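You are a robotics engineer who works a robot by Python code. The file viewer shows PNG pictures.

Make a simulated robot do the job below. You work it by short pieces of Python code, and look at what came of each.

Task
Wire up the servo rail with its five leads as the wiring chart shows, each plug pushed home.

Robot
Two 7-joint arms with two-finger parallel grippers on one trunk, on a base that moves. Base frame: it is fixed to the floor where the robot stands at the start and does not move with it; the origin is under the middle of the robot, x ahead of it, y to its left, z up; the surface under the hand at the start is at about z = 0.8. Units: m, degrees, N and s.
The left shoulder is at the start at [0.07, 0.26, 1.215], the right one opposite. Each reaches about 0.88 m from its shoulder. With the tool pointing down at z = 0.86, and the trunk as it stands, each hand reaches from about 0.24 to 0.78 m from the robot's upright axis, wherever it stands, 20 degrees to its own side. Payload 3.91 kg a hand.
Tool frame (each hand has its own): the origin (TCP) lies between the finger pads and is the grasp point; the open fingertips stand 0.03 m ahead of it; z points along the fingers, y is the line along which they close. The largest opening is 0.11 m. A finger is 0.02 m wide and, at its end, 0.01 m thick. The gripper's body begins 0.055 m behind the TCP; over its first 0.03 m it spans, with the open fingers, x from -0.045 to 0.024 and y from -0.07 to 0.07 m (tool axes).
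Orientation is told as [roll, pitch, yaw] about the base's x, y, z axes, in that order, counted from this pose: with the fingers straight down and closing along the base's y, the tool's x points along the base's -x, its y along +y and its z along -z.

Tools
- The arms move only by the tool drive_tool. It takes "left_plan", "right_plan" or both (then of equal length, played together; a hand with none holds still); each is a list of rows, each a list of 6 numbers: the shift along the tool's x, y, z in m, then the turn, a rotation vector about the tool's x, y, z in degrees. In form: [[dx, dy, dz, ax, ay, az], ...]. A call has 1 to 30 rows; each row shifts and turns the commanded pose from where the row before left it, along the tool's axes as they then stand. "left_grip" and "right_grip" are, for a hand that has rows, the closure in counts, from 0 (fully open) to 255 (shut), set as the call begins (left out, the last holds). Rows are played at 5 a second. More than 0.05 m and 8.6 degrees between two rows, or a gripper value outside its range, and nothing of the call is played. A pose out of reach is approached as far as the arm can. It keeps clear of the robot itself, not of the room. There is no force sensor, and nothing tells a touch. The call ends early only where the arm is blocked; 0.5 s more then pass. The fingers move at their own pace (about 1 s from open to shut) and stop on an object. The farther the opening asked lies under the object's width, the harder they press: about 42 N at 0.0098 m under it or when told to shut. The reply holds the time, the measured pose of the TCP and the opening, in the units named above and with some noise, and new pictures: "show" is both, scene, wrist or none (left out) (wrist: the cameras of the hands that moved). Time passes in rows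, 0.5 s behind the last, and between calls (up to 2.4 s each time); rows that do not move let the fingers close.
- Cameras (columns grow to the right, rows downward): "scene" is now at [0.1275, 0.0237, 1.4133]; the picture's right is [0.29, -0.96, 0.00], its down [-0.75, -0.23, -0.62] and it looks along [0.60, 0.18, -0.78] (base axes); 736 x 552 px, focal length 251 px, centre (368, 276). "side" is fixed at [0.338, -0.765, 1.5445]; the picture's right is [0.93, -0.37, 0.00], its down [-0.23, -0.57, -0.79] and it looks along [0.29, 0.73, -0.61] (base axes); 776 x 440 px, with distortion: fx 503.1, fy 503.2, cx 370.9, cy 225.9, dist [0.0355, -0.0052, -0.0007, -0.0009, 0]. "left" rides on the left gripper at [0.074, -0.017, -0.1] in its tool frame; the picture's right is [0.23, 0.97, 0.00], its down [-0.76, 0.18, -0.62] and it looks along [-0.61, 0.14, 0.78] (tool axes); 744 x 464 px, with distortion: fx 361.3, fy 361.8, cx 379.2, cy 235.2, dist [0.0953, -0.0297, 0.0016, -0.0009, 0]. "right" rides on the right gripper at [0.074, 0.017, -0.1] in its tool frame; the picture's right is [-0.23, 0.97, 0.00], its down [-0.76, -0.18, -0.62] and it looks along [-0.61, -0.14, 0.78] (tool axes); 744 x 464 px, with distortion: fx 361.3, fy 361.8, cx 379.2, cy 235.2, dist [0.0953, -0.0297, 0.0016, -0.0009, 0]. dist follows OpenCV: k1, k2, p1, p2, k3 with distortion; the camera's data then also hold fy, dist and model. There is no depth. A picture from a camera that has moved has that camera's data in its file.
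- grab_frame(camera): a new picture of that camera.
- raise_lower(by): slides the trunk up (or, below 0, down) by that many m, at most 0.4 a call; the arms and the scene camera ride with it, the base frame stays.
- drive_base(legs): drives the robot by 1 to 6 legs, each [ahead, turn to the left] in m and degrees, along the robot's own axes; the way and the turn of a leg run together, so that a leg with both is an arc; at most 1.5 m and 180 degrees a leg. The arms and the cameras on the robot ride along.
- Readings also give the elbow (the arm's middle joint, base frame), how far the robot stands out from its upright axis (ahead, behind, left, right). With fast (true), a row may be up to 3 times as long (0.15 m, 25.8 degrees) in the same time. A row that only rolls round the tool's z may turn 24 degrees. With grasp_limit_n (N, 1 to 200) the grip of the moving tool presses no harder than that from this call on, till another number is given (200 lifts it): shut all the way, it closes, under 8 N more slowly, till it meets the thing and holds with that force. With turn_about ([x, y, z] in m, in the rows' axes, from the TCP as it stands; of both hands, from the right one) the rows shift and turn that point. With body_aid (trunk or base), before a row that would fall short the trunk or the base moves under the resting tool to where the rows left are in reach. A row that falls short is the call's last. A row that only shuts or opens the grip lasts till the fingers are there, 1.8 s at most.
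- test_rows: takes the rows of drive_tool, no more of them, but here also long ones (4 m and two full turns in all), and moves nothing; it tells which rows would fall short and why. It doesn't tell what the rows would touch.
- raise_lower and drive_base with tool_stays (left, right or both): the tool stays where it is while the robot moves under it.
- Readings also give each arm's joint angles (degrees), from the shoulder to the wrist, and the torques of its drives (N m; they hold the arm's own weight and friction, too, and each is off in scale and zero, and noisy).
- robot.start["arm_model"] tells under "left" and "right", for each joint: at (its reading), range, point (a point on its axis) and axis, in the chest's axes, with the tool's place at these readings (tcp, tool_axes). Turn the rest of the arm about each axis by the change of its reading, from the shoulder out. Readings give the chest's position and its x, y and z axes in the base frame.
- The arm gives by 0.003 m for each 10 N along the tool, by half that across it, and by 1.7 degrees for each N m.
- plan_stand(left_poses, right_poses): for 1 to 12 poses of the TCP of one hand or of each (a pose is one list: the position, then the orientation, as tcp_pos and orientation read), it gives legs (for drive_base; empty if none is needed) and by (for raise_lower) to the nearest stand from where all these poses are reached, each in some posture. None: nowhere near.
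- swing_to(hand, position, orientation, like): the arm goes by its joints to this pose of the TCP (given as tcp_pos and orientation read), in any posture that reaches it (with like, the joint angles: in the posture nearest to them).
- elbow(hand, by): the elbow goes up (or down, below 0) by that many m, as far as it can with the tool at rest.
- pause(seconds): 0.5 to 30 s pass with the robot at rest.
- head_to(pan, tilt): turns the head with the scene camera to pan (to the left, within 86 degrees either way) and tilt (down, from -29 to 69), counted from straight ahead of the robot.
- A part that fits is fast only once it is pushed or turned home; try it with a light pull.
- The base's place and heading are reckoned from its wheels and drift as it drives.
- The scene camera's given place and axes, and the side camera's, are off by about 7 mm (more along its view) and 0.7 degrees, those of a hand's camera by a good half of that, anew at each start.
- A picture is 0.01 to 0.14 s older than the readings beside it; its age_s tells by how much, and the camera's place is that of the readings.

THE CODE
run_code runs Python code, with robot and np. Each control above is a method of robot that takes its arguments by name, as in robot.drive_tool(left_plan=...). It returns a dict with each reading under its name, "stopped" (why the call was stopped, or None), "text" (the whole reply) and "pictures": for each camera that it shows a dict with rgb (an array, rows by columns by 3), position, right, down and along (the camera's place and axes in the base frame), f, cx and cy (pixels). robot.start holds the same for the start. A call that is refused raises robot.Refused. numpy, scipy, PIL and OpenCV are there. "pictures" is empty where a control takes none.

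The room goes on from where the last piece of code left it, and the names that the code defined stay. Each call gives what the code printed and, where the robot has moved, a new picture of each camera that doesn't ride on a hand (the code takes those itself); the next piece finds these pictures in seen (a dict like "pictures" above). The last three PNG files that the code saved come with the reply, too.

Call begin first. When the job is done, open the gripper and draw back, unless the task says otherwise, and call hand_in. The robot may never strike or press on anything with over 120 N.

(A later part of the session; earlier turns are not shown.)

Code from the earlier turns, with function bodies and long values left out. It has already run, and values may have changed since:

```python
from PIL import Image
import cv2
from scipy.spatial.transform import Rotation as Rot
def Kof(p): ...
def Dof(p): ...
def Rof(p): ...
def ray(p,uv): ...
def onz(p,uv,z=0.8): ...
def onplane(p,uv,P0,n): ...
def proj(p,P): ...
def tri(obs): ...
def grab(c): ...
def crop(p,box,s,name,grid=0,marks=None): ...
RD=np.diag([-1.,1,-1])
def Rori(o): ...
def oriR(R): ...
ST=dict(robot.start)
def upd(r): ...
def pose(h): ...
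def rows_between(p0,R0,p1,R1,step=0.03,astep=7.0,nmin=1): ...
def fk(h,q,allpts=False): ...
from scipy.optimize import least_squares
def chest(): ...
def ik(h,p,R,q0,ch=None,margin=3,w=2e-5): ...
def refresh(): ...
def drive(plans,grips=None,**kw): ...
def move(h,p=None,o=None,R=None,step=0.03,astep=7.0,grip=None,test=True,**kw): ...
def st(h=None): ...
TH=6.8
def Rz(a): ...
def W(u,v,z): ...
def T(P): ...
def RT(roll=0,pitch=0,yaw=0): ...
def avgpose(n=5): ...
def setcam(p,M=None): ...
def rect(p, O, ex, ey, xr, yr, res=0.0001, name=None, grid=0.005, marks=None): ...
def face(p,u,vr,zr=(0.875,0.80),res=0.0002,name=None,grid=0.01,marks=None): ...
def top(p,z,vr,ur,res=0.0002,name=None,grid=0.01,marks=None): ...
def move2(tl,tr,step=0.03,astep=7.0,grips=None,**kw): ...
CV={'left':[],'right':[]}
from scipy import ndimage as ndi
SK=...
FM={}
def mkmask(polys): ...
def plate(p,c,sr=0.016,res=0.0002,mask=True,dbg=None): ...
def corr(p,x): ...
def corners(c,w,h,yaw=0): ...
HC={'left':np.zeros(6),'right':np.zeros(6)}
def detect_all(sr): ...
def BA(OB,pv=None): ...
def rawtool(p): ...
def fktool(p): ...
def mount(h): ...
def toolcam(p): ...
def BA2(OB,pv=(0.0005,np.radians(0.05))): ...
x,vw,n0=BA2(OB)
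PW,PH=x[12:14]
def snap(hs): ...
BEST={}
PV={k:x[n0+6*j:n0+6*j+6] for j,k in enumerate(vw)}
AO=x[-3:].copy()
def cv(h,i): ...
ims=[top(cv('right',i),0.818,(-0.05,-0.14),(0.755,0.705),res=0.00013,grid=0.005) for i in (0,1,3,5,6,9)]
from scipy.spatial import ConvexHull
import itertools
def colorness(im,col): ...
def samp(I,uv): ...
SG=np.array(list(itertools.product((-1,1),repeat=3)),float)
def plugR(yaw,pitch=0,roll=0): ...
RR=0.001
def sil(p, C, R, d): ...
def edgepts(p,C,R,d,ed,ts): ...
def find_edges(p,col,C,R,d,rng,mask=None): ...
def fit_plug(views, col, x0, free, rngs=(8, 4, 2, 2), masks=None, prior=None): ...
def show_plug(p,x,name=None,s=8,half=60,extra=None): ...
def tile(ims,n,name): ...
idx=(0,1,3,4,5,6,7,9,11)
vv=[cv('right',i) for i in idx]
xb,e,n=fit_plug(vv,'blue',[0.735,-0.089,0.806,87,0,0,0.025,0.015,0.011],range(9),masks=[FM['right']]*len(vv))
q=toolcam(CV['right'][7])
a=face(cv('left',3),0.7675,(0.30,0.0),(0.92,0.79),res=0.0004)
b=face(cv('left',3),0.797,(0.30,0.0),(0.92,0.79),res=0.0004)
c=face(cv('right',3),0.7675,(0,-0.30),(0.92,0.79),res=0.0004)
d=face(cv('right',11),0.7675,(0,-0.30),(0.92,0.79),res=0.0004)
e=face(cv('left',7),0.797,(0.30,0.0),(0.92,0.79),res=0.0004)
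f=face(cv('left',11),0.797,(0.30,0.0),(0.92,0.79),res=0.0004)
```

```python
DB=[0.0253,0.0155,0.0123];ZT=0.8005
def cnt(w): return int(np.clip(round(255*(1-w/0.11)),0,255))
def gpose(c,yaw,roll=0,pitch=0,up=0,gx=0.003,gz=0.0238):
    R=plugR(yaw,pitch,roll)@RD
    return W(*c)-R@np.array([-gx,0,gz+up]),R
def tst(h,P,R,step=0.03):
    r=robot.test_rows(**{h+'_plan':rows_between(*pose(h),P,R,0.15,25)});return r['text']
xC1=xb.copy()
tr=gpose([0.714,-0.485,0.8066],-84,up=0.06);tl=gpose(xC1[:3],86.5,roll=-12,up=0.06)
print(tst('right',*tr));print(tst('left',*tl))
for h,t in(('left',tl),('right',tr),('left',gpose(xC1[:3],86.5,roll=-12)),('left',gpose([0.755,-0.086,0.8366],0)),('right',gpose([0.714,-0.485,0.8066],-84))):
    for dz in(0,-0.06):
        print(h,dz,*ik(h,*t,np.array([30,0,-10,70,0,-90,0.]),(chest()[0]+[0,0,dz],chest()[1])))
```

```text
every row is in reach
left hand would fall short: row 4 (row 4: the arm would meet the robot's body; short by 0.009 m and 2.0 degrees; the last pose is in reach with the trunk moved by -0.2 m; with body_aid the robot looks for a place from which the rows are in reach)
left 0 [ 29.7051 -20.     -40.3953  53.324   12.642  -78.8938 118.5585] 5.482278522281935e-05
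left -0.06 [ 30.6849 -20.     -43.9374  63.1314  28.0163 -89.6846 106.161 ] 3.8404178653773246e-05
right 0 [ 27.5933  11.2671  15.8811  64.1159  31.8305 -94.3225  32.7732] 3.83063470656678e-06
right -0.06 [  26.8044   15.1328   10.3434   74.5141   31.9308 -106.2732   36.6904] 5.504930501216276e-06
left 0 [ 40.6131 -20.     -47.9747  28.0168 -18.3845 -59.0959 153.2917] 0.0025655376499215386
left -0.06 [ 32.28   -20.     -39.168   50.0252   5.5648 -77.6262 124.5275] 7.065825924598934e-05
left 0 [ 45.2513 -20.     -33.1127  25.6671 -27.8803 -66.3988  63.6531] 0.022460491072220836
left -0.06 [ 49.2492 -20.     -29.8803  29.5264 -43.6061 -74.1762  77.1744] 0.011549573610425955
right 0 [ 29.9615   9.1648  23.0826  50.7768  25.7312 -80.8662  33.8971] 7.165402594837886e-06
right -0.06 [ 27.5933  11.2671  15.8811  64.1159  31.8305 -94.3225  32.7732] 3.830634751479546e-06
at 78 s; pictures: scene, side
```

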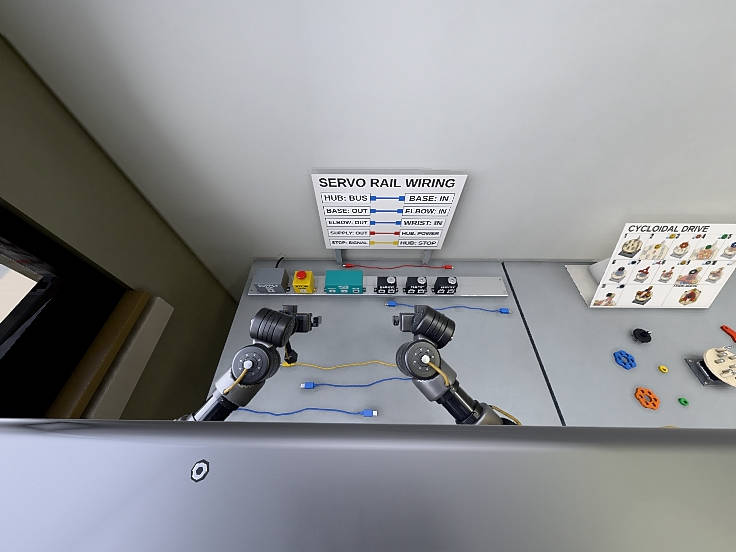

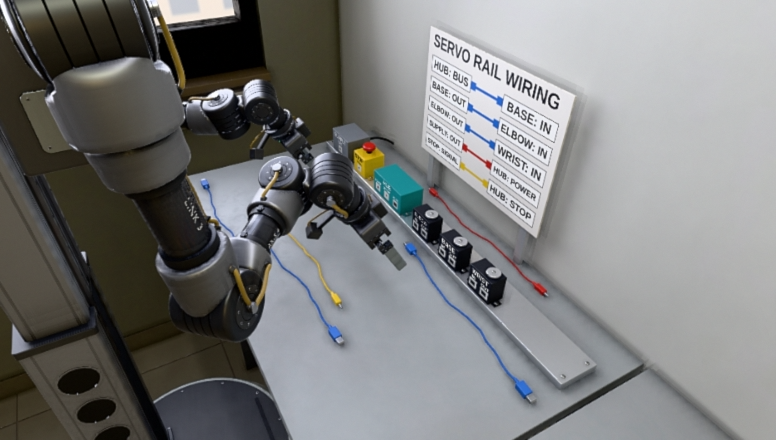

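```python
T0=np.zeros(3)
def W(u,v,z): return Rz(TH)@np.array([u,v,z],float)+T0
def T(P): return Rz(TH).T@(np.array(P,float)-T0)
def Dv(u,v,z): return Rz(TH)@np.array([u,v,z],float)
def face(p,u,vr,zr=(0.875,0.80),res=0.0002,name=None,grid=0.01,marks=None):
    return rect(p,W(u,0,0),Dv(0,1,0),np.array([0,0,1.]),vr,zr,res,name,grid,marks)
def top(p,z,vr,ur,res=0.0002,name=None,grid=0.01,marks=None):
    return rect(p,W(0,0,z),Dv(0,1,0),Dv(1,0,0),vr,ur,res,name,grid,marks)
def corners(c,w=None,h=None,yaw=0):
    w=w or PW;h=h or PH
    e=Dv(0,1,0);C=W(*c);zz=np.array([0,0,1.])
    return np.array([C+e*w/2+zz*h/2,C-e*w/2+zz*h/2,C-e*w/2-zz*h/2,C+e*w/2-zz*h/2])
def shifted(p,d,yaw=0):
    q=dict(p);P,R=p['tool'];q['tool']=(P+d,Rz(yaw)@R);return setcam(q,mount(p['hand']))
def plates(p,sr=0.006,keys=None,mask=True):
    ob={}
    for k in (keys or SK):
        c=SK[k];d=(W(*c)-p['position'])@Rof(p)
        if d[2]<0.03 or abs(d[0]/d[2])>1.1 or abs(d[1]/d[2])>0.7: continue
        uv=plate(p,c,sr,mask=mask)
        if uv is not None: ob[k]=uv
    return ob
def locate(p,sr=0.006,keys=None,yaw=False,sig=0.003,verbose=True,mask=True):
    ob=plates(p,sr,keys,mask)
    if not ob: 
        print('no plate');return None
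    def f(y):
        q=shifted(p,y[:3]/1000,y[3]);return np.r_[np.concatenate([(proj(q,corners(SK[k]))-uv).ravel() for k,uv in ob.items()])/0.2,y[:3]/1000/sig,y[3]/(2 if yaw else 0.05)]
    s=least_squares(f,np.zeros(4),loss='cauchy',f_scale=3);s=least_squares(f,s.x,loss='cauchy',f_scale=2)
    res={k:round(float(np.sqrt((s.fun[8*i:8*i+8]**2).mean())*.2),2) for i,k in enumerate(ob)}
    if verbose: print(p['hand'],'shift(uvz mm)',(Rz(TH).T@s.x[:3]).round(2),'yaw',s.x[3].round(2),res)
    q=shifted(p,s.x[:3]/1000,s.x[3]);q['d']=s.x[:3]/1000;q['dyaw']=s.x[3];q['res']=res
    return q
def reframe(ps):
    global TH,T0
    qs=[locate(p,0.014,yaw=True,sig=0.05) for p in ps];pr=[(p,q) for p,q in zip(ps,qs) if q is not None]
    dy=np.mean([q['dyaw'] for p,q in pr]);tt=[T(q['tool'][0]) for p,q in pr]
    TH=TH-dy;T0=np.mean([p['tool'][0]-Rz(TH)@t for (p,q),t in zip(pr,tt)],0);print('TH',TH,'T0',T0)
r=upd(robot.raise_lower(by=-0.04,tool_stays='both'))
r=upd(robot.drive_base(legs=[[0,-11]]));print(ST['robot x, y, heading'],ST['trunk travel left (down, up)'])
move2((W(0.68,0.09,0.89),RT(0,-20,0)),(W(0.68,-0.19,0.89),RT(0,-20,0)));st()
a,b=snap(['left','right']);reframe([a,b]);locate(a);locate(b)
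tile([a['rgb'],b['rgb']],2,'a')
```

```text
[0.1785, 0.0203, -4.5] [-0.875, 0.065]
left [0.6646, 0.1698, 0.8915] [-0.2, -20.1, 6.8] w 0.1101 q [9.1, 13.2, -35.1, 107.7, 23.2, -93.8, 24.3] el [0.3551, 0.3392, 1.0023]
right [0.6972, -0.1089, 0.8875] [0.0, -20.2, 6.8] w 0.1099 q [16.8, -6.1, -33.7, 89.0, 57.1, -85.7, -34.2] el [0.3649, -0.195, 1.015]
left shift(uvz mm) [-0.39  0.73  0.36] yaw -0.04 {'SUP': 0.14, 'POW': 0.12, 'HST': 0.17, 'BUS': 0.12}
right shift(uvz mm) [-0.82  2.59  0.52] yaw 0.1 {'BIN': 0.03, 'BOUT': 0.1, 'WIN': 0.07}
TH 6.769253606718022 T0 [ 0.0008 -0.0012 -0.0004]
left shift(uvz mm) [ 0.33 -0.96 -0.1 ] yaw -0.05 {'SUP': 0.15, 'POW': 0.12, 'HST': 0.16, 'BUS': 0.11}
right shift(uvz mm) [-0.24  1.01  0.06] yaw 0.02 {'BIN': 0.04, 'BOUT': 0.09, 'WIN': 0.09}
at 87 s; pictures: scene, side, a.png
```

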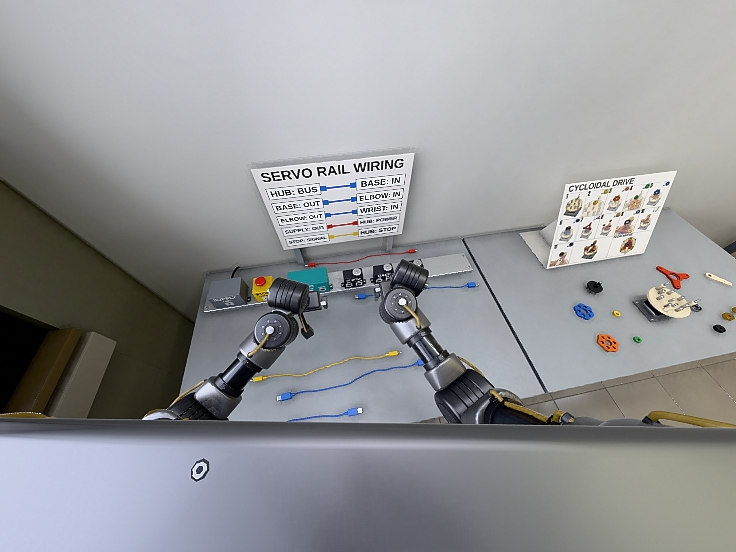

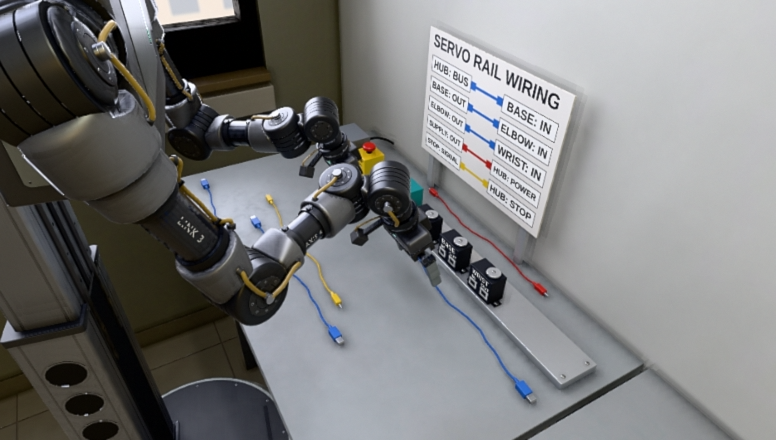

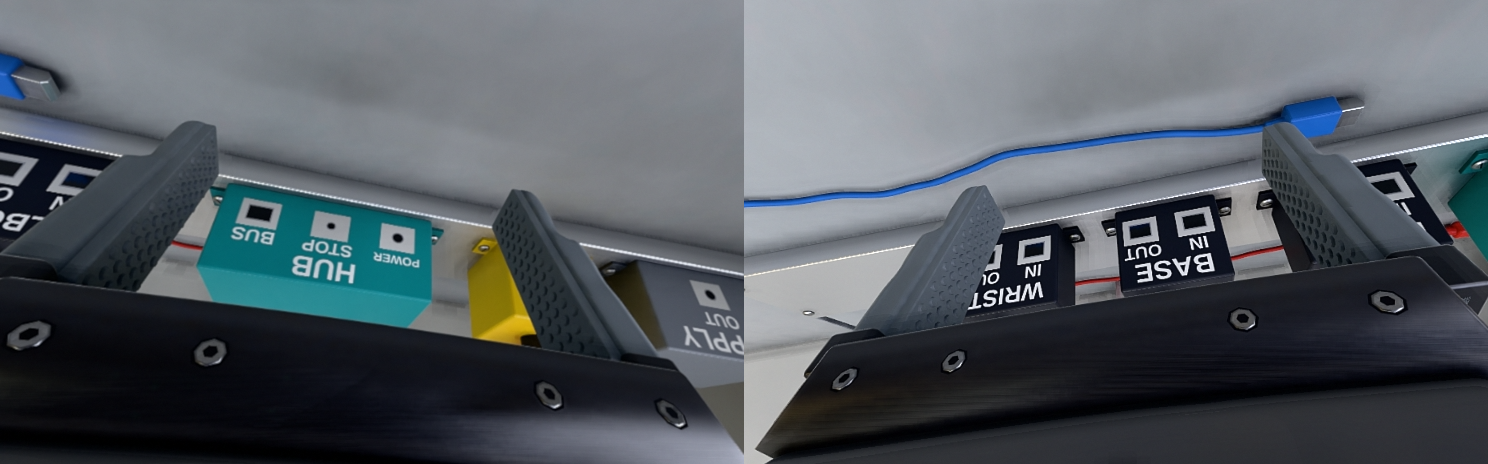

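```python
def go(h,P,R,step=0.03,astep=7.0,grip=None,**kw):
    t=tst(h,P,R)
    if t!='every row is in reach': raise RuntimeError(t)
    r=move(h,P,R=R,step=step,astep=astep,grip=grip,**kw)
    if r.get('stopped'): raise RuntimeError('stopped')
    return r
go('right',*gpose([0.714,-0.485,0.8066],-84,up=0.05),grip=cnt(0.04))
go('left',*gpose([0.70,-0.0886,0.8066],86.5,roll=-12,up=0.06),grip=cnt(0.03))
go('left',*gpose(xC1[:3],86.5,roll=-12,up=0.045))
a,b=snap(['left','right']);st()
tile([a['rgb'],b['rgb']],2,'a')
```

```text
left [0.7248, -0.0076, 0.8727] [-12.0, 0.0, 93.3] w 0.0304 q [25.7, -9.5, -38.1, 72.1, 19.5, -89.6, 117.0] el [0.4405, 0.1786, 1.0445]
right [0.7664, -0.3952, 0.8819] [-0.2, 0.1, -77.4] w 0.0397 q [45.1, 1.7, 7.8, 42.4, 60.7, -85.0, 5.7] el [0.5157, -0.2812, 1.1196]
at 95 s; pictures: scene, side, a.png
```

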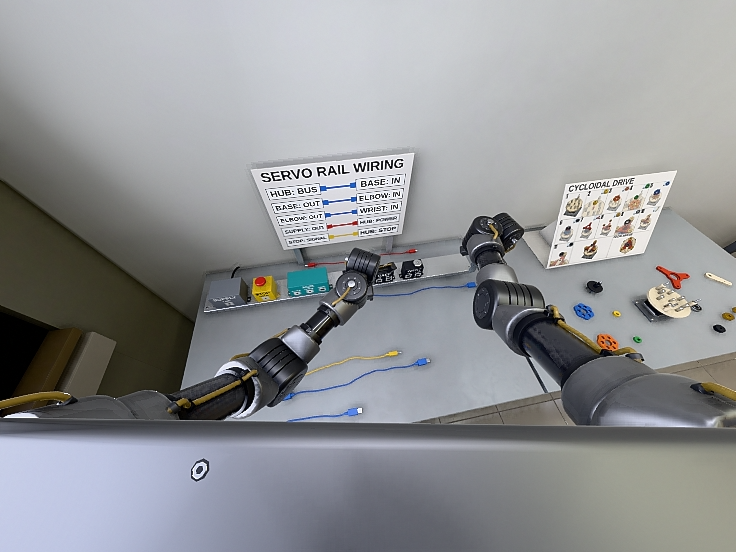

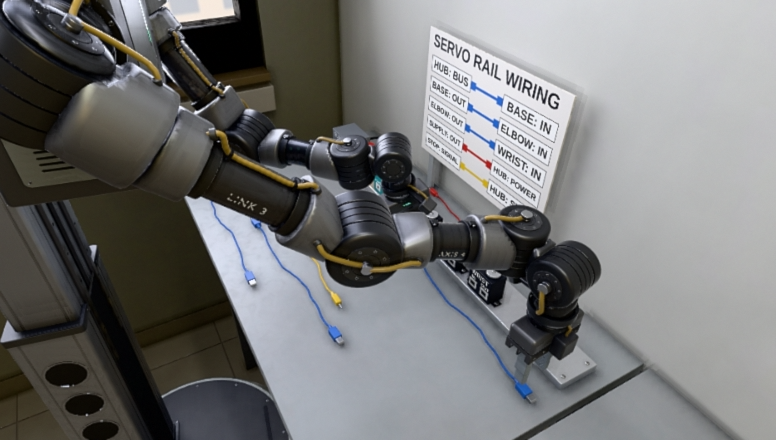

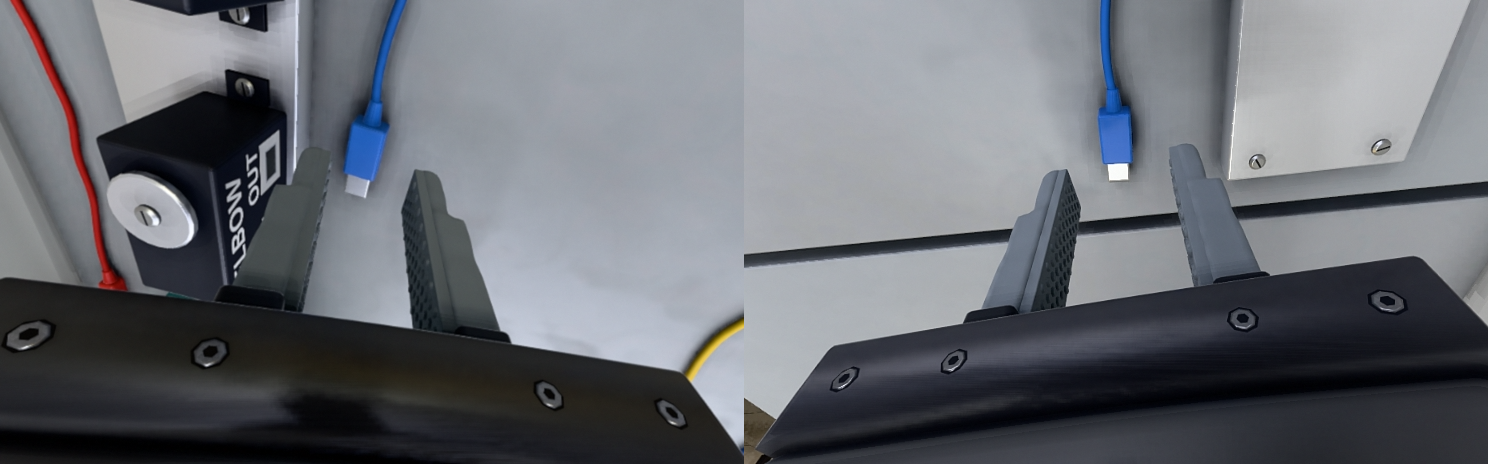

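```python
DIM={'blue':DB}
def fmask(p,w=None,grow=0.0005):
    w=p['w'] if w is None else w;q=toolcam(p);m=np.zeros((464,744),np.uint8)
    for s in(1,-1):
        for (z0,z1,t) in((0.0,0.030,0.0095),(-0.055,0.002,0.0145)):
            V=[[x,s*(w/2+y),z] for x in(-0.01-grow,0.01+grow) for y in(-grow,t+grow) for z in(z0,z1+grow)]
            cv2.fillConvexPoly(m,cv2.convexHull(proj(q,V).round().astype(np.int32)),1)
    body={'left':[(0,276),(680,368),(744,450),(744,464),(0,464)],'right':[(0,464),(62,370),(85,340),(675,254),(744,290),(744,464)]}[p['hand']]
    cv2.fillPoly(m,[np.array(body,np.int32)],1)
    return cv2.dilate(m,np.ones((3,3),np.uint8))
def init_plug(p,col,c,yaw,rad=0.035):
    res=0.0005;d=DIM[col];im=top(p,c[2],(c[1]+rad,c[1]-rad),(c[0]+rad,c[0]-rad),res,grid=0)
    I=colorness(im,col);m=(I>max(40,0.4*np.percentile(I,99))).astype(np.uint8)
    k=int(0.0085/res);mo=cv2.morphologyEx(m,cv2.MORPH_OPEN,cv2.getStructuringElement(cv2.MORPH_ELLIPSE,(k,k)))
    lab,n=ndi.label(mo)
    if n==0: return None
    cs=np.array(ndi.center_of_mass(mo,lab,range(1,n+1)));j=np.argmin(np.linalg.norm(cs-rad/res,axis=1))
    yy,xx=np.nonzero(lab==j+1);U=c[0]+rad-yy*res;V=c[1]+rad-xx*res
    ev=np.linalg.eigh(np.cov(U,V))[1][:,1];a=np.degrees(np.arctan2(ev[1],ev[0]));a=yaw+((a-yaw+90)%180-90)
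    return [U.mean(),V.mean(),c[2],a,0,0]+list(d)
def see_plug(p,col,c,yaw,free=(0,1,3),init=True):
    x0=init_plug(p,col,c,yaw) if init else list(c)+[yaw,0,0]+list(DIM[col])
    x,e,n=fit_plug([p],col,x0,free,masks=[fmask(p)],rngs=(6,3,2,2))
    print(p['hand'],col,(x[:3]*1000).round(1),x[3:6].round(1),'err',round(e,2),n);return x
xl=see_plug(a,'blue',xC1[:3],86);xr=see_plug(b,'blue',[0.714,-0.485,0.8066],-84)
see_plug(a,'blue',xC1[:3],86,free=(0,1,2,3));see_plug(b,'blue',[0.714,-0.485,0.8066],-84,free=(0,1,2,3))
tile([show_plug(a,xl,s=5,extra=(0.012,0.012,0.008)),show_plug(b,xr,s=5,extra=(0.012,0.012,0.008))],2,'a')
```

```text
left blue [733.9 -88.4 806.6] [86.2  0.   0. ] err 0.22 [83]
right blue [ 709.8 -482.7  806.6] [-93.3   0.    0. ] err 0.1 [83]
left blue [734.5 -87.1 804.2] [86.9  0.   0. ] err 0.11 [83]
right blue [ 709.8 -482.6  806.7] [-93.3   0.    0. ] err 0.09 [83]
at 95 s; pictures: a.png
```

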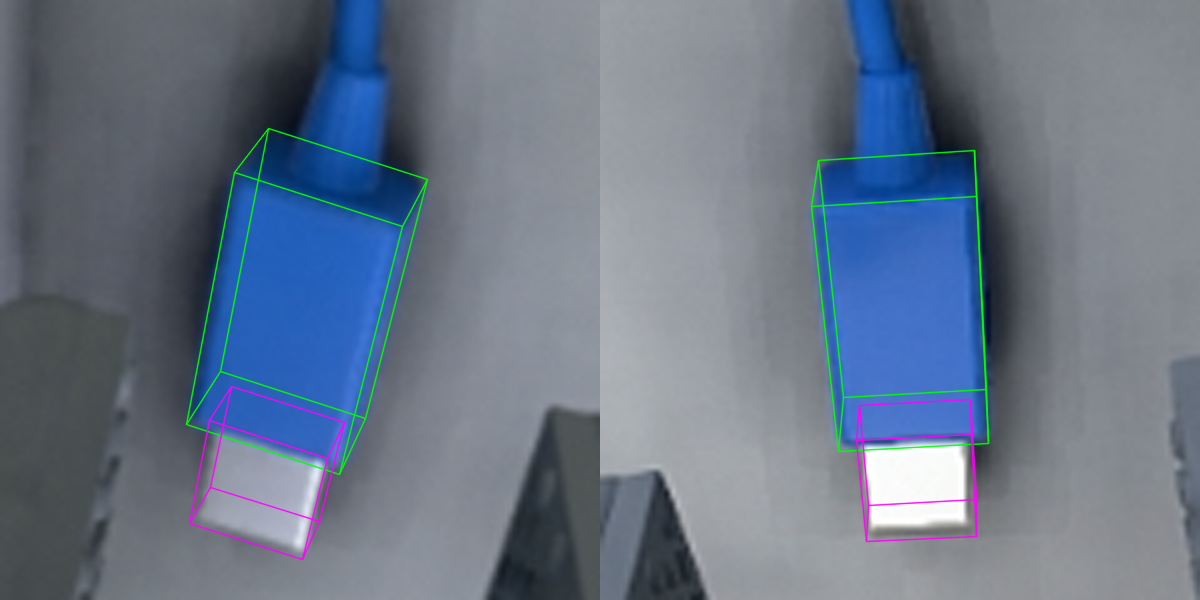

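```python
def best(h):
    if h in BEST and np.allclose(BEST[h][2],ST[h+'_tcp_pos'],atol=3e-4): return BEST[h][0],BEST[h][1]
    return pose(h)
def move(h,p=None,o=None,R=None,step=0.03,astep=7.0,grip=None,**kw):
    p0,R0=best(h)
    p1=p0 if p is None else np.array(p,float)
    R1=R if R is not None else (R0 if o is None else Rori(o))
    rows=rows_between(p0,R0,p1,R1,step,astep)
    for i in range(0,len(rows),30):
        r=drive({h:rows[i:i+30]},{h:grip} if grip is not None else None,**kw)
        if r.get('stopped'): break
    return r
def rel(h,d,step=0.02,grip=None,**kw):
    P,R=best(h);return move(h,P+Dv(*d),R=R,step=step,grip=grip,**kw)
def grip(h,w=None,n=None,c=None):
    kw={} if n is None else {'grasp_limit_n':n}
    r=drive({h:[[0]*6]*2},{h:cnt(w) if c is None else c},**kw);return r
go('left',*gpose(xl[:3],86.5,roll=-12,up=0.016),step=0.012,grip=cnt(0.026))
a=snap('left');xl=see_plug(a,'blue',xl[:3],86,init=False)
go('left',*gpose(xl[:3],86.5,roll=-12,up=0.0045),step=0.006)
a2=snap('left');print(T(a2['tool'][0]))
grip('left',c=255,n=15);a3=snap('left');st('left')
tile([crop(p,(220,60,520,300),2,None) for p in (a,a2,a3)],3,'a')
```

```text
left blue [733.6 -88.6 806.6] [86.3  0.   0. ] err 0.17 [83]
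[ 0.7283 -0.0912  0.8356]
left [0.7355, -0.0058, 0.8346] [-11.7, -0.2, 92.8] w 0.0169 q [26.3, -10.6, -34.0, 63.1, 10.9, -82.0, 121.6] el [0.4453, 0.1734, 1.0474]
at 100 s; pictures: scene, side, a.png
```

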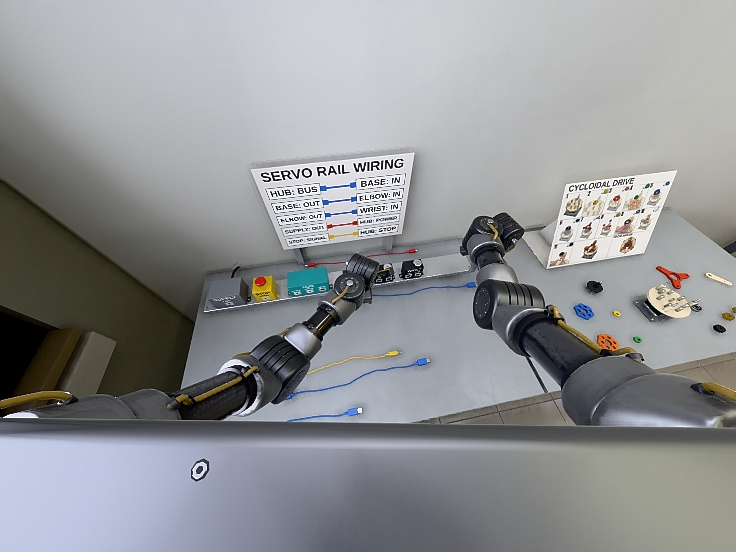

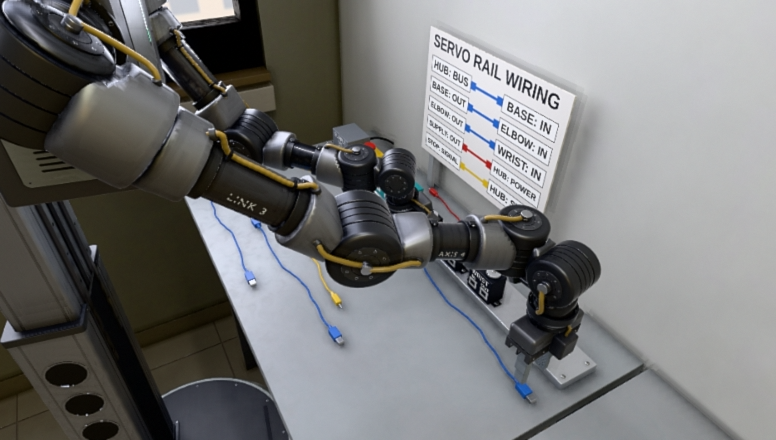

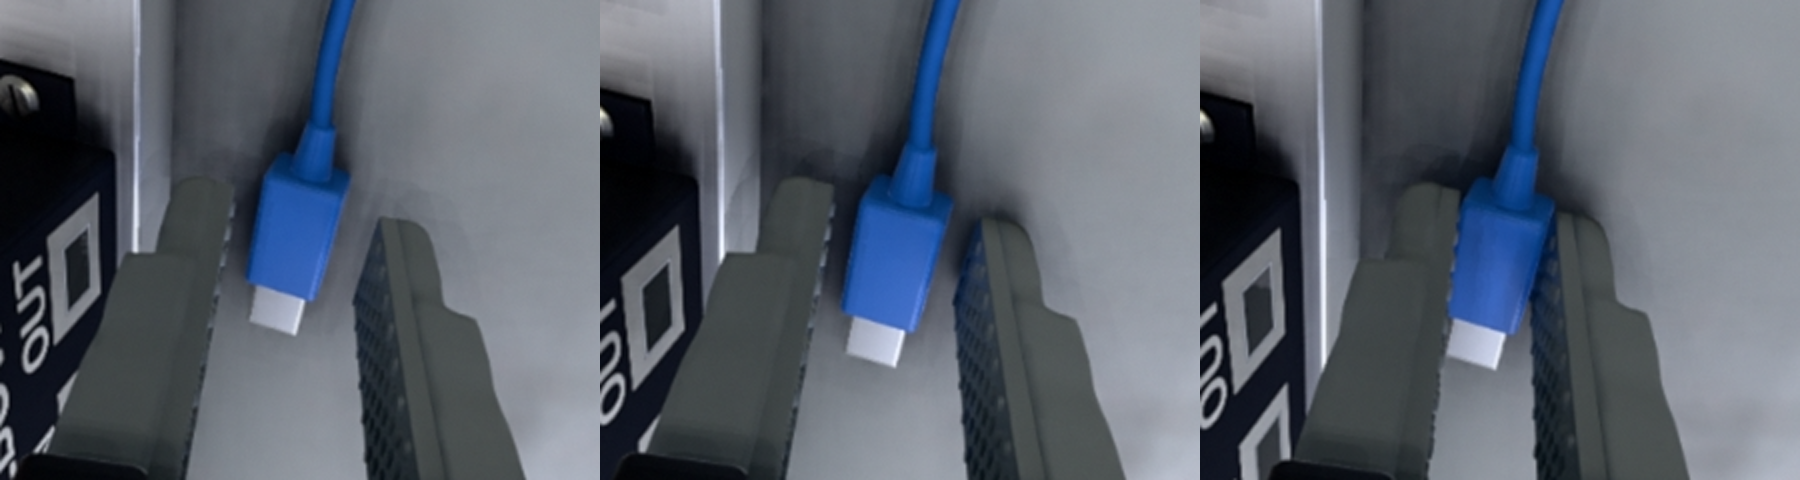

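```python
rel('left',[0,0,0.006]);rel('left',[-0.07,-0.002,0],step=0.015);rel('left',[0,0,-0.005]);print(ST['left_gripper_width'])
grip('left',0.034);rel('left',[0,0,0.03])
go('left',*gpose([0.664,-0.09,0.8066],88,up=0.03))
a=snap('left');xl=see_plug(a,'blue',[0.664,-0.09,0.8066],88);st('left')
tile([a['rgb'],show_plug(a,xl,s=4,extra=(0.012,0.012,0.008))],2,'a')
```

```text
0.016
Traceback (most recent call last):
  File "code25", line 4, in <module>
    go('left',*gpose([0.664,-0.09,0.8066],88,up=0.03))
    ~~^^^^^^^^^^^^^^^^^^^^^^^^^^^^^^^^^^^^^^^^^^^^^^^^
  File "code22", line 4, in go
    if t!='every row is in reach': raise RuntimeError(t)
                                   ^^^^^^^^^^^^^^^^^^^^^
RuntimeError: left hand would fall short: row 1 (row 1: the arm would meet the robot's body; short by 0.006 m and 9.0 degrees; another posture of the arm reaches the last pose; with body_aid the robot looks for a place from which the rows are in reach)
at 105 s; pictures: scene, side
```

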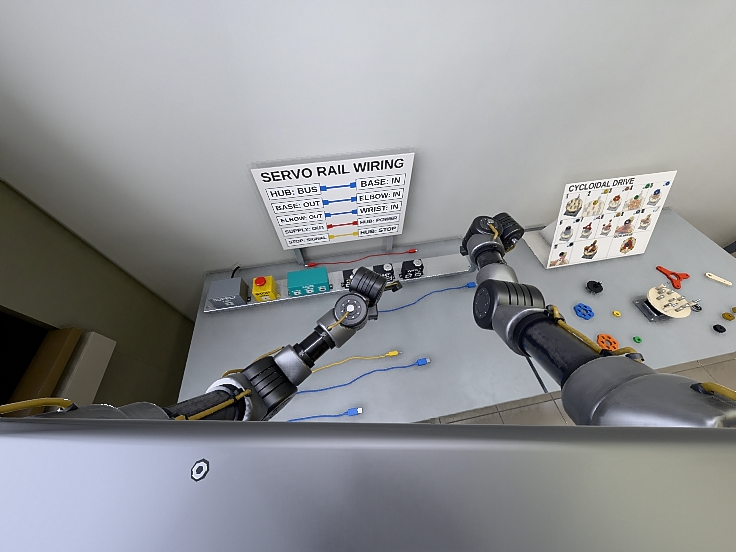

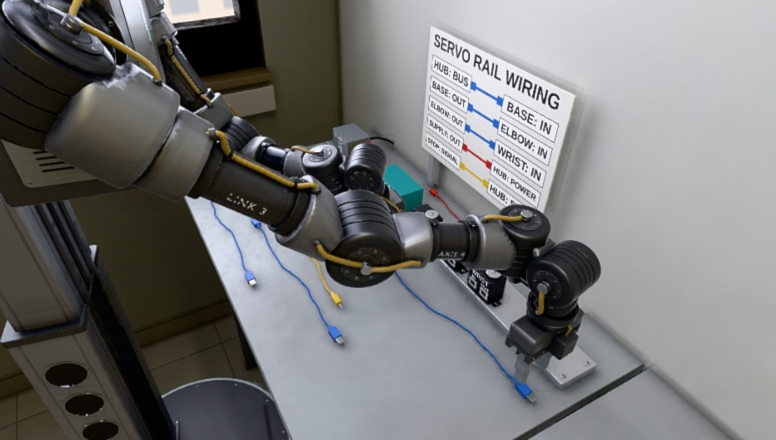

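```python
st('left');tg=gpose([0.664,-0.09,0.8066],88,up=0.03)
print(robot.test_rows(left_plan=rows_between(*pose('left'),*tg,0.01,2))['text'])
upd(robot.elbow(hand='left',by=0.025));st('left')
print(tst('left',*tg))
a=snap('left');xl=see_plug(a,'blue',[0.664,-0.09,0.8066],88)
tile([a['rgb'],show_plug(a,xl,s=4,extra=(0.012,0.012,0.008))],2,'a')
```

```text
left [0.6655, -0.0156, 0.8655] [-11.7, -0.1, 92.7] w 0.034 q [20.4, -6.0, -45.5, 81.9, 17.8, -93.7, 125.0] el [0.4113, 0.2023, 1.0212]
every row is in reach
left [0.6656, -0.0155, 0.8651] [-11.6, -0.2, 92.8] w 0.034 q [20.4, -6.1, -45.5, 81.8, 17.8, -93.6, 125.0] el [0.4113, 0.2023, 1.0212]
left hand would fall short: row 1 (row 1: the arm would meet the robot's body; short by 0.006 m and 9.0 degrees; another posture of the arm reaches the last pose; with body_aid the robot looks for a place from which the rows are in reach)
left blue [663.9 -92.  806.6] [90.7  0.   0. ] err 0.2 [83]
at 106 s; pictures: scene, side, a.png
```

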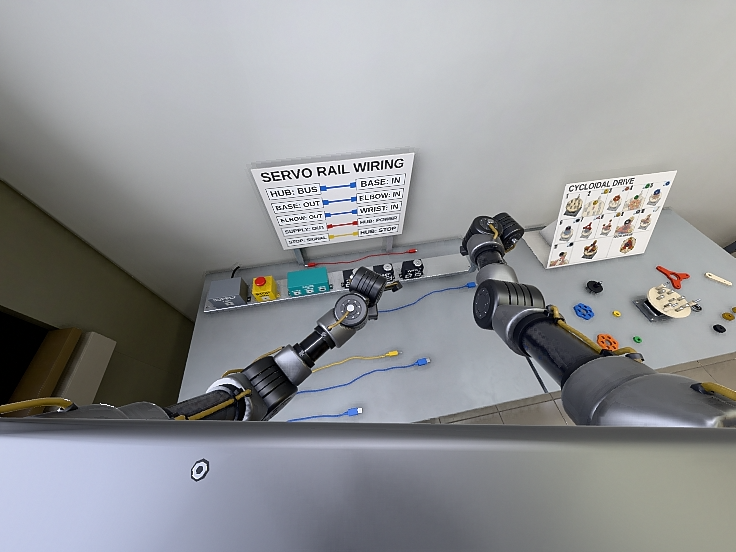

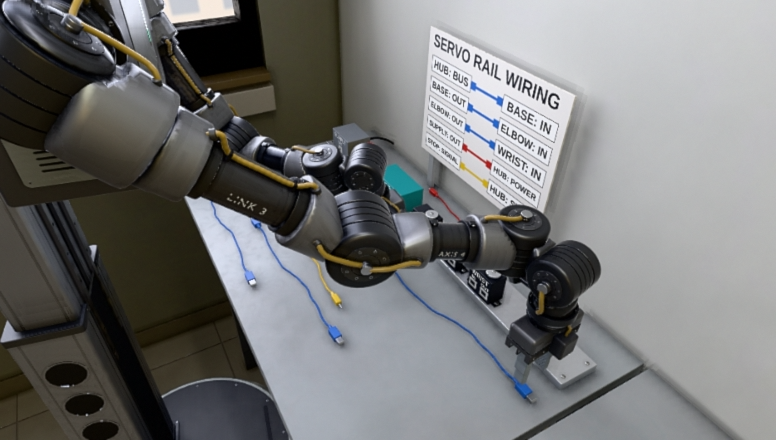

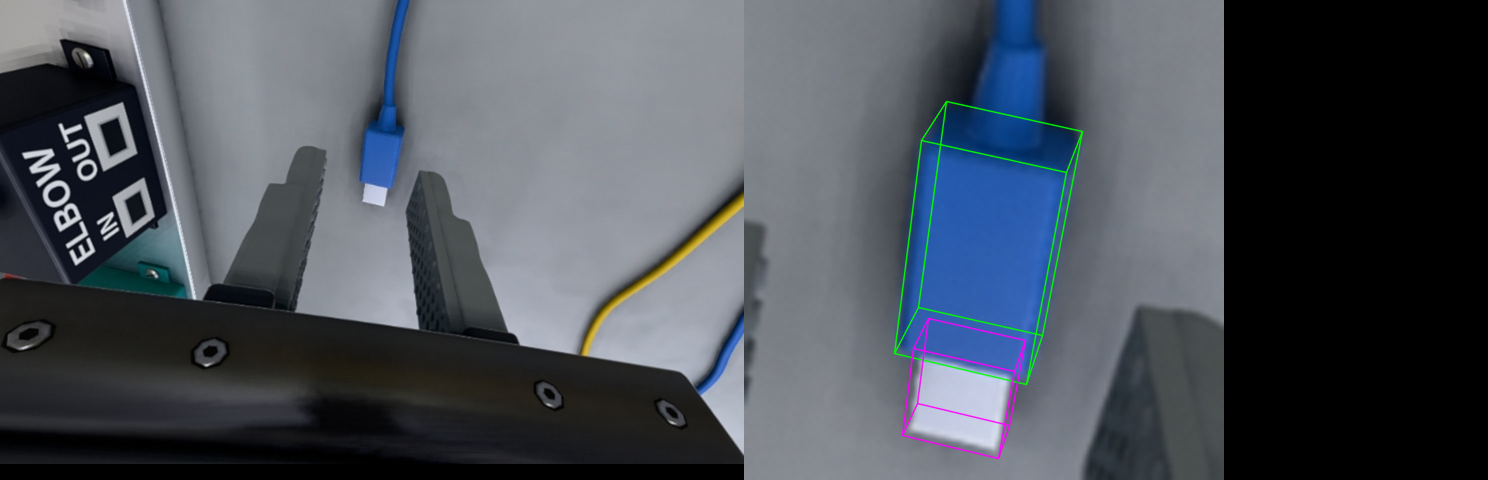

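```python
def tst(h,P,R,step=0.03,astep=7.0):
    rows=rows_between(*best(h),P,R,step,astep)
    if len(rows)>30: rows=rows_between(*best(h),P,R,1,180,nmin=30)
    return robot.test_rows(**{h+'_plan':rows})['text']
def go(h,P,R,step=0.03,astep=7.0,grip=None,**kw):
    for f in(1,0.5,0.25):
        t=tst(h,P,R,step*f,astep*f)
        if t=='every row is in reach':break
    else: raise RuntimeError(t)
    r=move(h,P,R=R,step=step*f,astep=astep*f,grip=grip,**kw)
    if r.get('stopped'): raise RuntimeError('stopped')
    return r
def intool(p,x):
    P,R=p['tool'];C=R.T@(W(*x[:3])-P);Rp=R.T@plugR(*x[3:6])
    return C,Rot.from_matrix(RD.T@Rp).as_euler('xyz',degrees=True)
def pick(h,col,x,wopen=0.032,gx=0.003,press=0.0007):
    H=DIM[col][2];gz=0.030-H/2
    go(h,*gpose(x[:3],x[3],up=0.018,gx=gx,gz=gz),step=0.015,grip=cnt(wopen))
    a=snap(h);x=see_plug(a,col,x[:3],x[3],init=False)
    go(h,*gpose(x[:3],x[3],up=0.003,gx=gx,gz=gz),step=0.008)
    b=snap(h);x=see_plug(b,col,x[:3],x[3],init=False);print(' in tool',*intool(b,x))
    go(h,*gpose(x[:3],x[3],up=-press,gx=gx,gz=gz),step=0.003)
    c=snap(h);x=see_plug(c,col,x[:3],x[3],init=False);print(' in tool',*intool(c,x),'tcp',T(c['tool'][0]))
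    x2=see_plug(c,col,x[:3],x[3],init=False,free=(0,1,2,3));print(' in tool, z free',*intool(c,x2))
    grip(h,c=255,n=200);d=snap(h);print(' width',d['w'],'tcp',T(d['tool'][0]))
    return x,[a,b,c,d]
xl,PL=pick('left','blue',xl)
b=snap('right');xr=see_plug(b,'blue',xr[:3],xr[3])
xr,PR=pick('right','blue',xr)
tile([crop(p,(270,70,470,270),2.2,None) for p in PL[1:]+PR[1:]],3,'a')
```

```text
left blue [664.3 -92.  806.6] [90.9  0.   0. ] err 0.08 [84]
left blue [664.3 -92.  806.6] [90.9  0.   0. ] err 0.08 [84]
 in tool [-0.0025  0.0039  0.055 ] [ 9.0586 -0.6662  3.7554]
left blue [664.7 -91.8 806.6] [91.1  0.   0. ] err 0.07 [83]
 in tool [-0.0032  0.0044  0.0544] [ 9.0445 -0.6328  3.8216] tcp [ 0.6603 -0.0947  0.861 ]
left blue [664.7 -91.8 806.7] [91.  0.  0.] err 0.08 [83]
 in tool, z free [-0.0031  0.0043  0.0543] [ 9.0447 -0.6301  3.8044]
 width 0.0 tcp [ 0.6606 -0.0949  0.8614]
right blue [ 709.6 -482.4  806.6] [-90.2   0.    0. ] err 0.12 [84]
right blue [ 709.1 -482.2  806.6] [-90.4   0.    0. ] err 0.22 [83]
right blue [ 708.3 -482.4  806.6] [-90.6   0.    0. ] err 0.24 [83]
 in tool [-0.0028 -0.0001  0.0262] [-0.4369 -0.0334 -0.0142]
right blue [ 709.3 -481.6  806.6] [-90.9   0.    0. ] err 0.23 [83]
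 in tool [-0.0024 -0.0001  0.0242] [ 0.0087 -0.1672 -0.2522] tcp [ 0.7094 -0.4793  0.8308]
right blue [ 708.8 -483.3  804.2] [-90.1   0.    0. ] err 0.08 [83]
 in tool, z free [-0.004  -0.0005  0.0266] [ 0.0063 -0.1673  0.5462]
 width 0.0147 tcp [ 0.7095 -0.4795  0.8306]
at 125 s; pictures: scene, side, a.png
```

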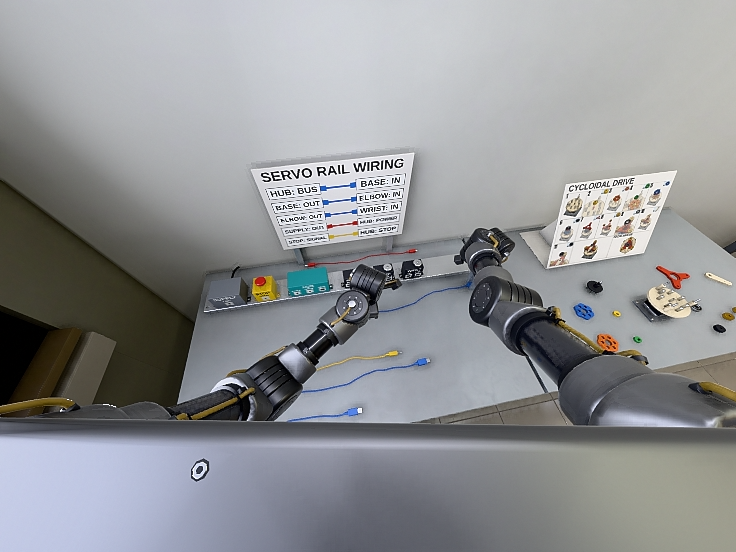

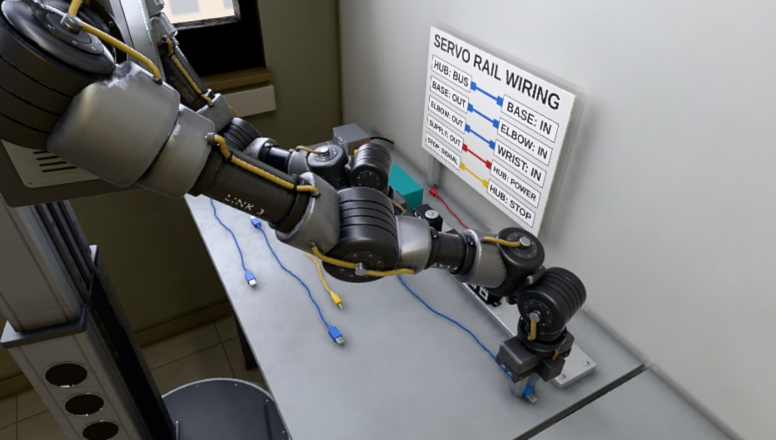

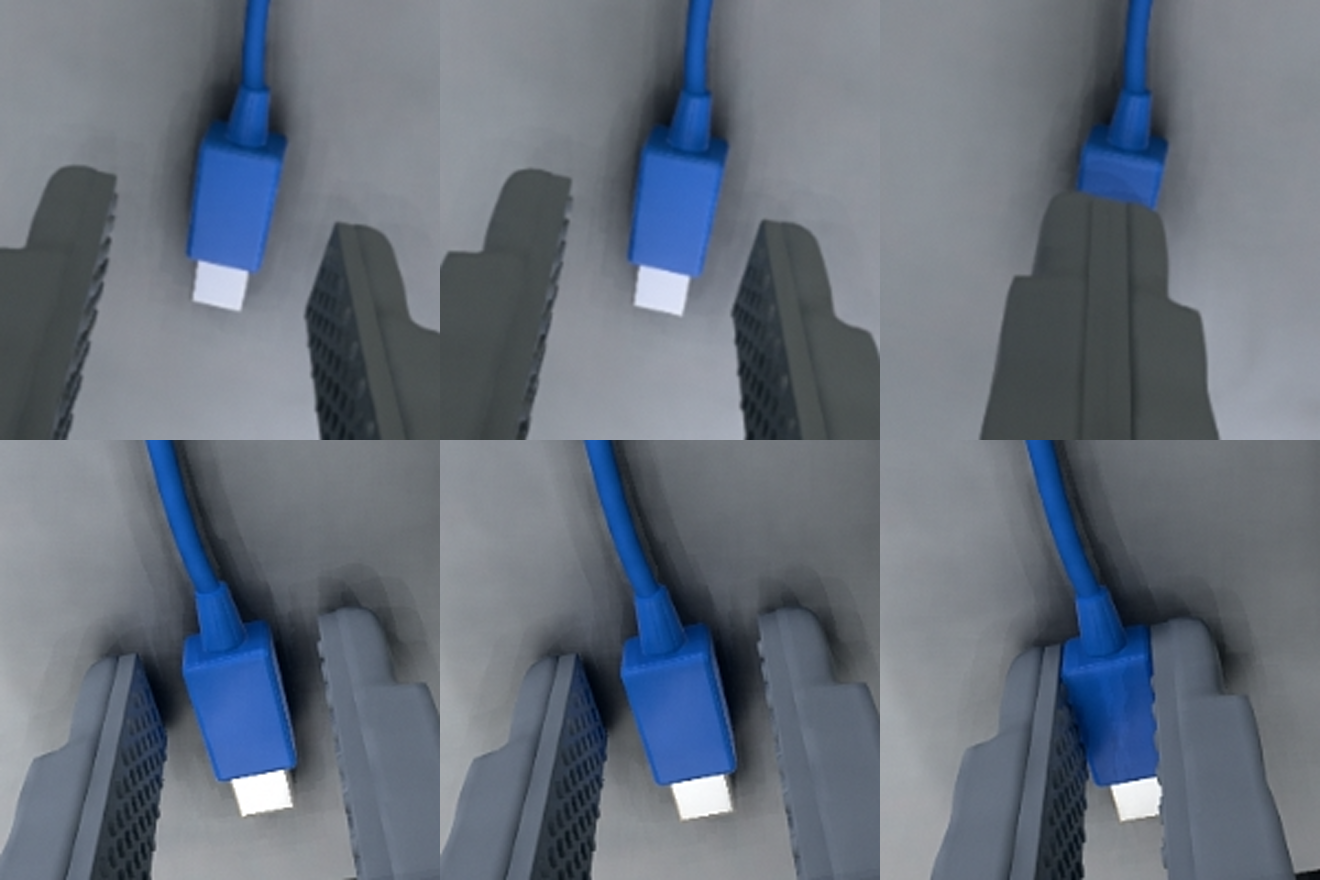

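```python
st('left')
grip('left',0.034)
tg=gpose(xl[:3],xl[3],up=0.018)
r=drive({'left':rows_between(*best('left'),*tg,0.005,2)});print(r['text'])
for t in (gpose(xl[:3],xl[3],up=0.018),gpose(xl[:3],xl[3],up=0.0)):
    print(ik('left',*t,np.array(ST['left_joint angles'])))
print(robot.plan_stand(left_poses=[list(tg[0])+list(oriR(tg[1]))])['text'])
```

```text
left [0.6674, -0.0177, 0.8604] [-9.0, 0.2, 93.9] w 0.0 q [20.4, -7.9, -42.5, 79.4, 17.6, -94.1, 123.7] el [0.4113, 0.1901, 1.0261]
clock: 127.1
left_tcp_pos: [0.6676, -0.0178, 0.8603]
left_orientation: [-9.0, 0.2, 93.9]
left_gripper_width: 0.034
left_joint angles: [20.4, -7.9, -42.5, 79.3, 17.6, -94.1, 123.7]
left_joint torques: [14.52, -7.92, 0.24, 5.59, 0.26, 0.17, -0.09]
left_elbow: [0.4113, 0.1901, 1.0261]
left hand out of reach, approached as far as the arm can: row 3 (row 3: the arm would meet the robot's body; short by 0.003 m and 2.0 degrees)
right_tcp_pos: [0.7616, -0.3936, 0.8294]
right_orientation: [-0.1, 0.2, -83.8]
right_gripper_width: 0.0147
right_joint angles: [45.6, 0.0, 19.2, 34.1, 49.4, -72.1, 17.7]
right_joint torques: [21.36, 2.97, -1.39, 3.03, 0.0, -0.03, 0.06]
right_elbow: [0.5161, -0.2778, 1.1239]
left joints allow a turn about the tool's z of: [60.0, 0.0]
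trunk travel left (down, up): [-0.875, 0.065]
robot x, y, heading: [0.1785, 0.0204, -4.5]
stands out: [0.674, 0.284, 0.324, 0.421]
chest position: [0.1785, 0.0215, 1.3648]
chest axes: [[0.997, -0.077, -0.0002], [0.077, 0.997, 0.0001], [0.0002, -0.0001, 1.0]]
head pan, tilt: [0.1, 55.0]
(array([ 22.0189, -12.9282, -33.0765,  70.676 ,  16.6409, -96.229 , 120.8977]), np.float64(2.9376168344736485e-06))
(array([ 21.7507, -13.4657, -31.979 ,  67.2836,  15.6985, -92.7668, 120.9715]), np.float64(3.731682784270723e-06))
legs: []
by: -0.1
at 127 s; pictures: scene, side
```

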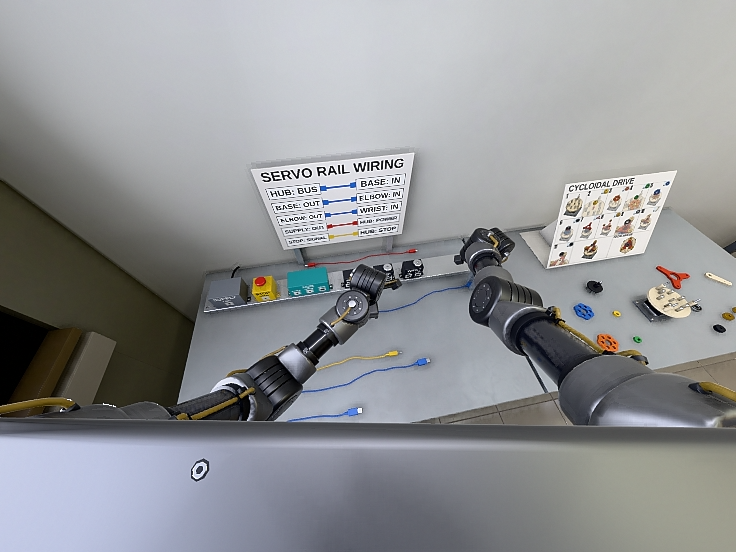

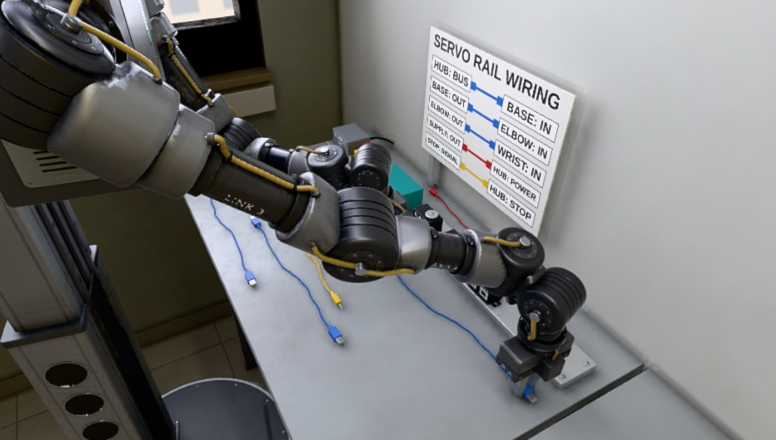

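```python
def drive(plans,grips=None,strict=True,**kw):
    a={}
    n=max(len(v) for v in plans.values())
    for h,v in plans.items():
        a[h+'_plan']=list(v)+[[0]*6]*(n-len(v))
    for h,g in (grips or {}).items(): a[h+'_grip']=int(g)
    a.update(kw)
    r=upd(robot.drive_tool(**a))
    odd=[l for l in r['text'].split('\n') if any(w in l for w in('short','reach','block','stop','back'))]
    if odd or r.get('stopped'):
        print('!!',odd)
        if strict: raise RuntimeError('fell short or stopped')
    return r
def selfmotion(h,P,R,dz=0,j3s=(0,-15,-30,-45,-60,-75,-90,-110)):
    c,C=chest();c=c+[0,0,dz];pl=C.T@(P-c);Rl=C.T@R;q=np.array([30,0,0,70,0,-90,ST[h+'_joint angles'][6]*0.]);out=[]
    for j3 in j3s:
        def f(y):
            a,B=fk(h,np.r_[y[:2],j3,y[2:]]);return np.r_[a-pl,0.2*Rot.from_matrix(Rl.T@B).as_rotvec()]
        s=least_squares(f,np.delete(q,2),x_scale=50);q=np.r_[s.x[:2],j3,s.x[2:]];print('  ',dz,q.round(0),round(np.linalg.norm(s.fun),3),(c+C@fk(h,q,True)[2][3]).round(2))
for dz in(0,-0.06,-0.12): selfmotion('left',*gpose(xl[:3],xl[3]),dz,j3s=(-15,-30,-45,-60,-75,-90))
```

```text
0 [ 27. -13. -15.  61. -55. -93. 177.] 0.013 [0.45 0.17 1.05]
   0 [ 22. -13. -30.  68.   5. -93. 130.] 0.0 [0.42 0.16 1.04]
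   0 [ 25. -15. -45.  63.  54. -94.  94.] 0.02 [0.43 0.15 1.05]
   0 [  40.  -20.  -60.   29.  133. -127.   23.] 0.041 [0.49 0.1  1.11]
   0 [  42.  -19.  -75.   25.  132. -140.   32.] 0.037 [0.5  0.11 1.11]
   0 [  44.  -19.  -90.   21.  132. -153.   40.] 0.035 [0.5  0.11 1.11]
   -0.06 [  23.  -17.  -15.   75.  -39. -105.  160.] 0.0 [0.42 0.15 0.98]
   -0.06 [  22.  -13.  -30.   78.    3. -104.  132.] 0.0 [0.42 0.16 0.98]
   -0.06 [  27.  -11.  -45.   73.   49. -105.  100.] 0.0 [0.45 0.16 0.99]
   -0.06 [  41.  -19.  -60.   42.  111. -119.   47.] 0.0 [0.5  0.11 1.05]
   -0.06 [  46.  -20.  -75.   27.  121. -138.   41.] 0.0 [0.51 0.1  1.07]
   -0.06 [  49.  -20.  -90.   21.  123. -155.   45.] 0.0 [0.51 0.1  1.08]
   -0.12 [  23.  -20.  -15.   85.  -29. -115.  150.] 0.0 [0.42 0.13 0.93]
   -0.12 [  24.  -13.  -30.   86.    3. -114.  132.] 0.0 [0.43 0.16 0.92]
   -0.12 [  30.   -9.  -45.   84.   36. -116.  113.] 0.0 [0.46 0.18 0.93]
   -0.12 [  37.   -7.  -60.   78.   66. -121.   95.] 0.0 [0.5  0.19 0.96]
   -0.12 [  46.   -6.  -75.   70.   89. -132.   83.] 0.0 [0.53 0.19 0.99]
   -0.12 [  53.   -6.  -90.   64.  104. -146.   78.] 0.0 [0.56 0.18 1.02]
at 127 s; pictures: none, as the robot has not moved
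```

```python
def rot_pose(h): return best(h)
rel('right',[0,0,0.008]);
go('left',*gpose(xl[:3],xl[3],roll=-12,up=0.02),step=0.01,astep=3,grip=cnt(0.028))
a=snap('left');xl=see_plug(a,'blue',xl[:3],xl[3],init=False)
go('left',*gpose(xl[:3],xl[3],roll=-12,up=0.0045),step=0.006)
grip('left',c=255,n=15);print(ST['left_gripper_width'])
rel('left',[0,0,0.006])
tl=(best('left')[0]+Dv(0,0.10,0),best('left')[1]);tr=(best('right')[0]+Dv(-0.03,0.11,0),best('right')[1])
move2(tl,tr,step=0.015)
rel('left',[0,0,-0.005]);grip('left',0.034);rel('left',[0,0,0.025])
go('left',*gpose([0.664,0.008,0.8066],90,up=0.025),astep=3)
a=snap('left');xl=see_plug(a,'blue',[0.664,0.008,0.8066],90);st()
xl,PL=pick('left','blue',xl)
tile([crop(p,(270,70,470,270),2.2,None) for p in PL[1:]],3,'a')
```

```text
left blue [663.7 -92.  806.6] [91.9  0.   0. ] err 0.2 [83]
0.0159
left blue [661.8  17.8 806.6] [95.  0.  0.] err 0.16 [83]
left [0.6595, 0.0809, 0.8582] [0.0, -0.1, 97.2] w 0.034 q [15.0, -4.2, -25.8, 87.5, 12.1, -103.1, 115.8] el [0.388, 0.2257, 1.0091]
right [0.7219, -0.2876, 0.841] [-0.1, 0.2, -83.8] w 0.0147 q [33.7, -5.7, -3.0, 55.0, 72.6, -86.9, 12.5] el [0.4652, -0.2184, 1.0682]
left blue [661.5  18.5 806.6] [95.9  0.   0. ] err 0.27 [83]
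left blue [662.1  17.6 806.6] [95.6  0.   0. ] err 0.17 [83]
 in tool [-0.003  -0.0001  0.0268] [ 0.15   -0.0943  0.1638]
left blue [660.8  17.5 806.6] [95.8  0.   0. ] err 0.26 [83]
 in tool [-0.0029  0.0001  0.0236] [ 0.052  -0.0772 -0.148 ] tcp [0.6612 0.0147 0.8302]
left blue [660.3  19.1 804.4] [95.1  0.   0. ] err 0.1 [82]
 in tool, z free [-0.0045  0.0004  0.0258] [ 0.0529 -0.0766 -0.8464]
 width 0.0148 tcp [0.6612 0.0146 0.8302]
at 144 s; pictures: scene, side, a.png
```

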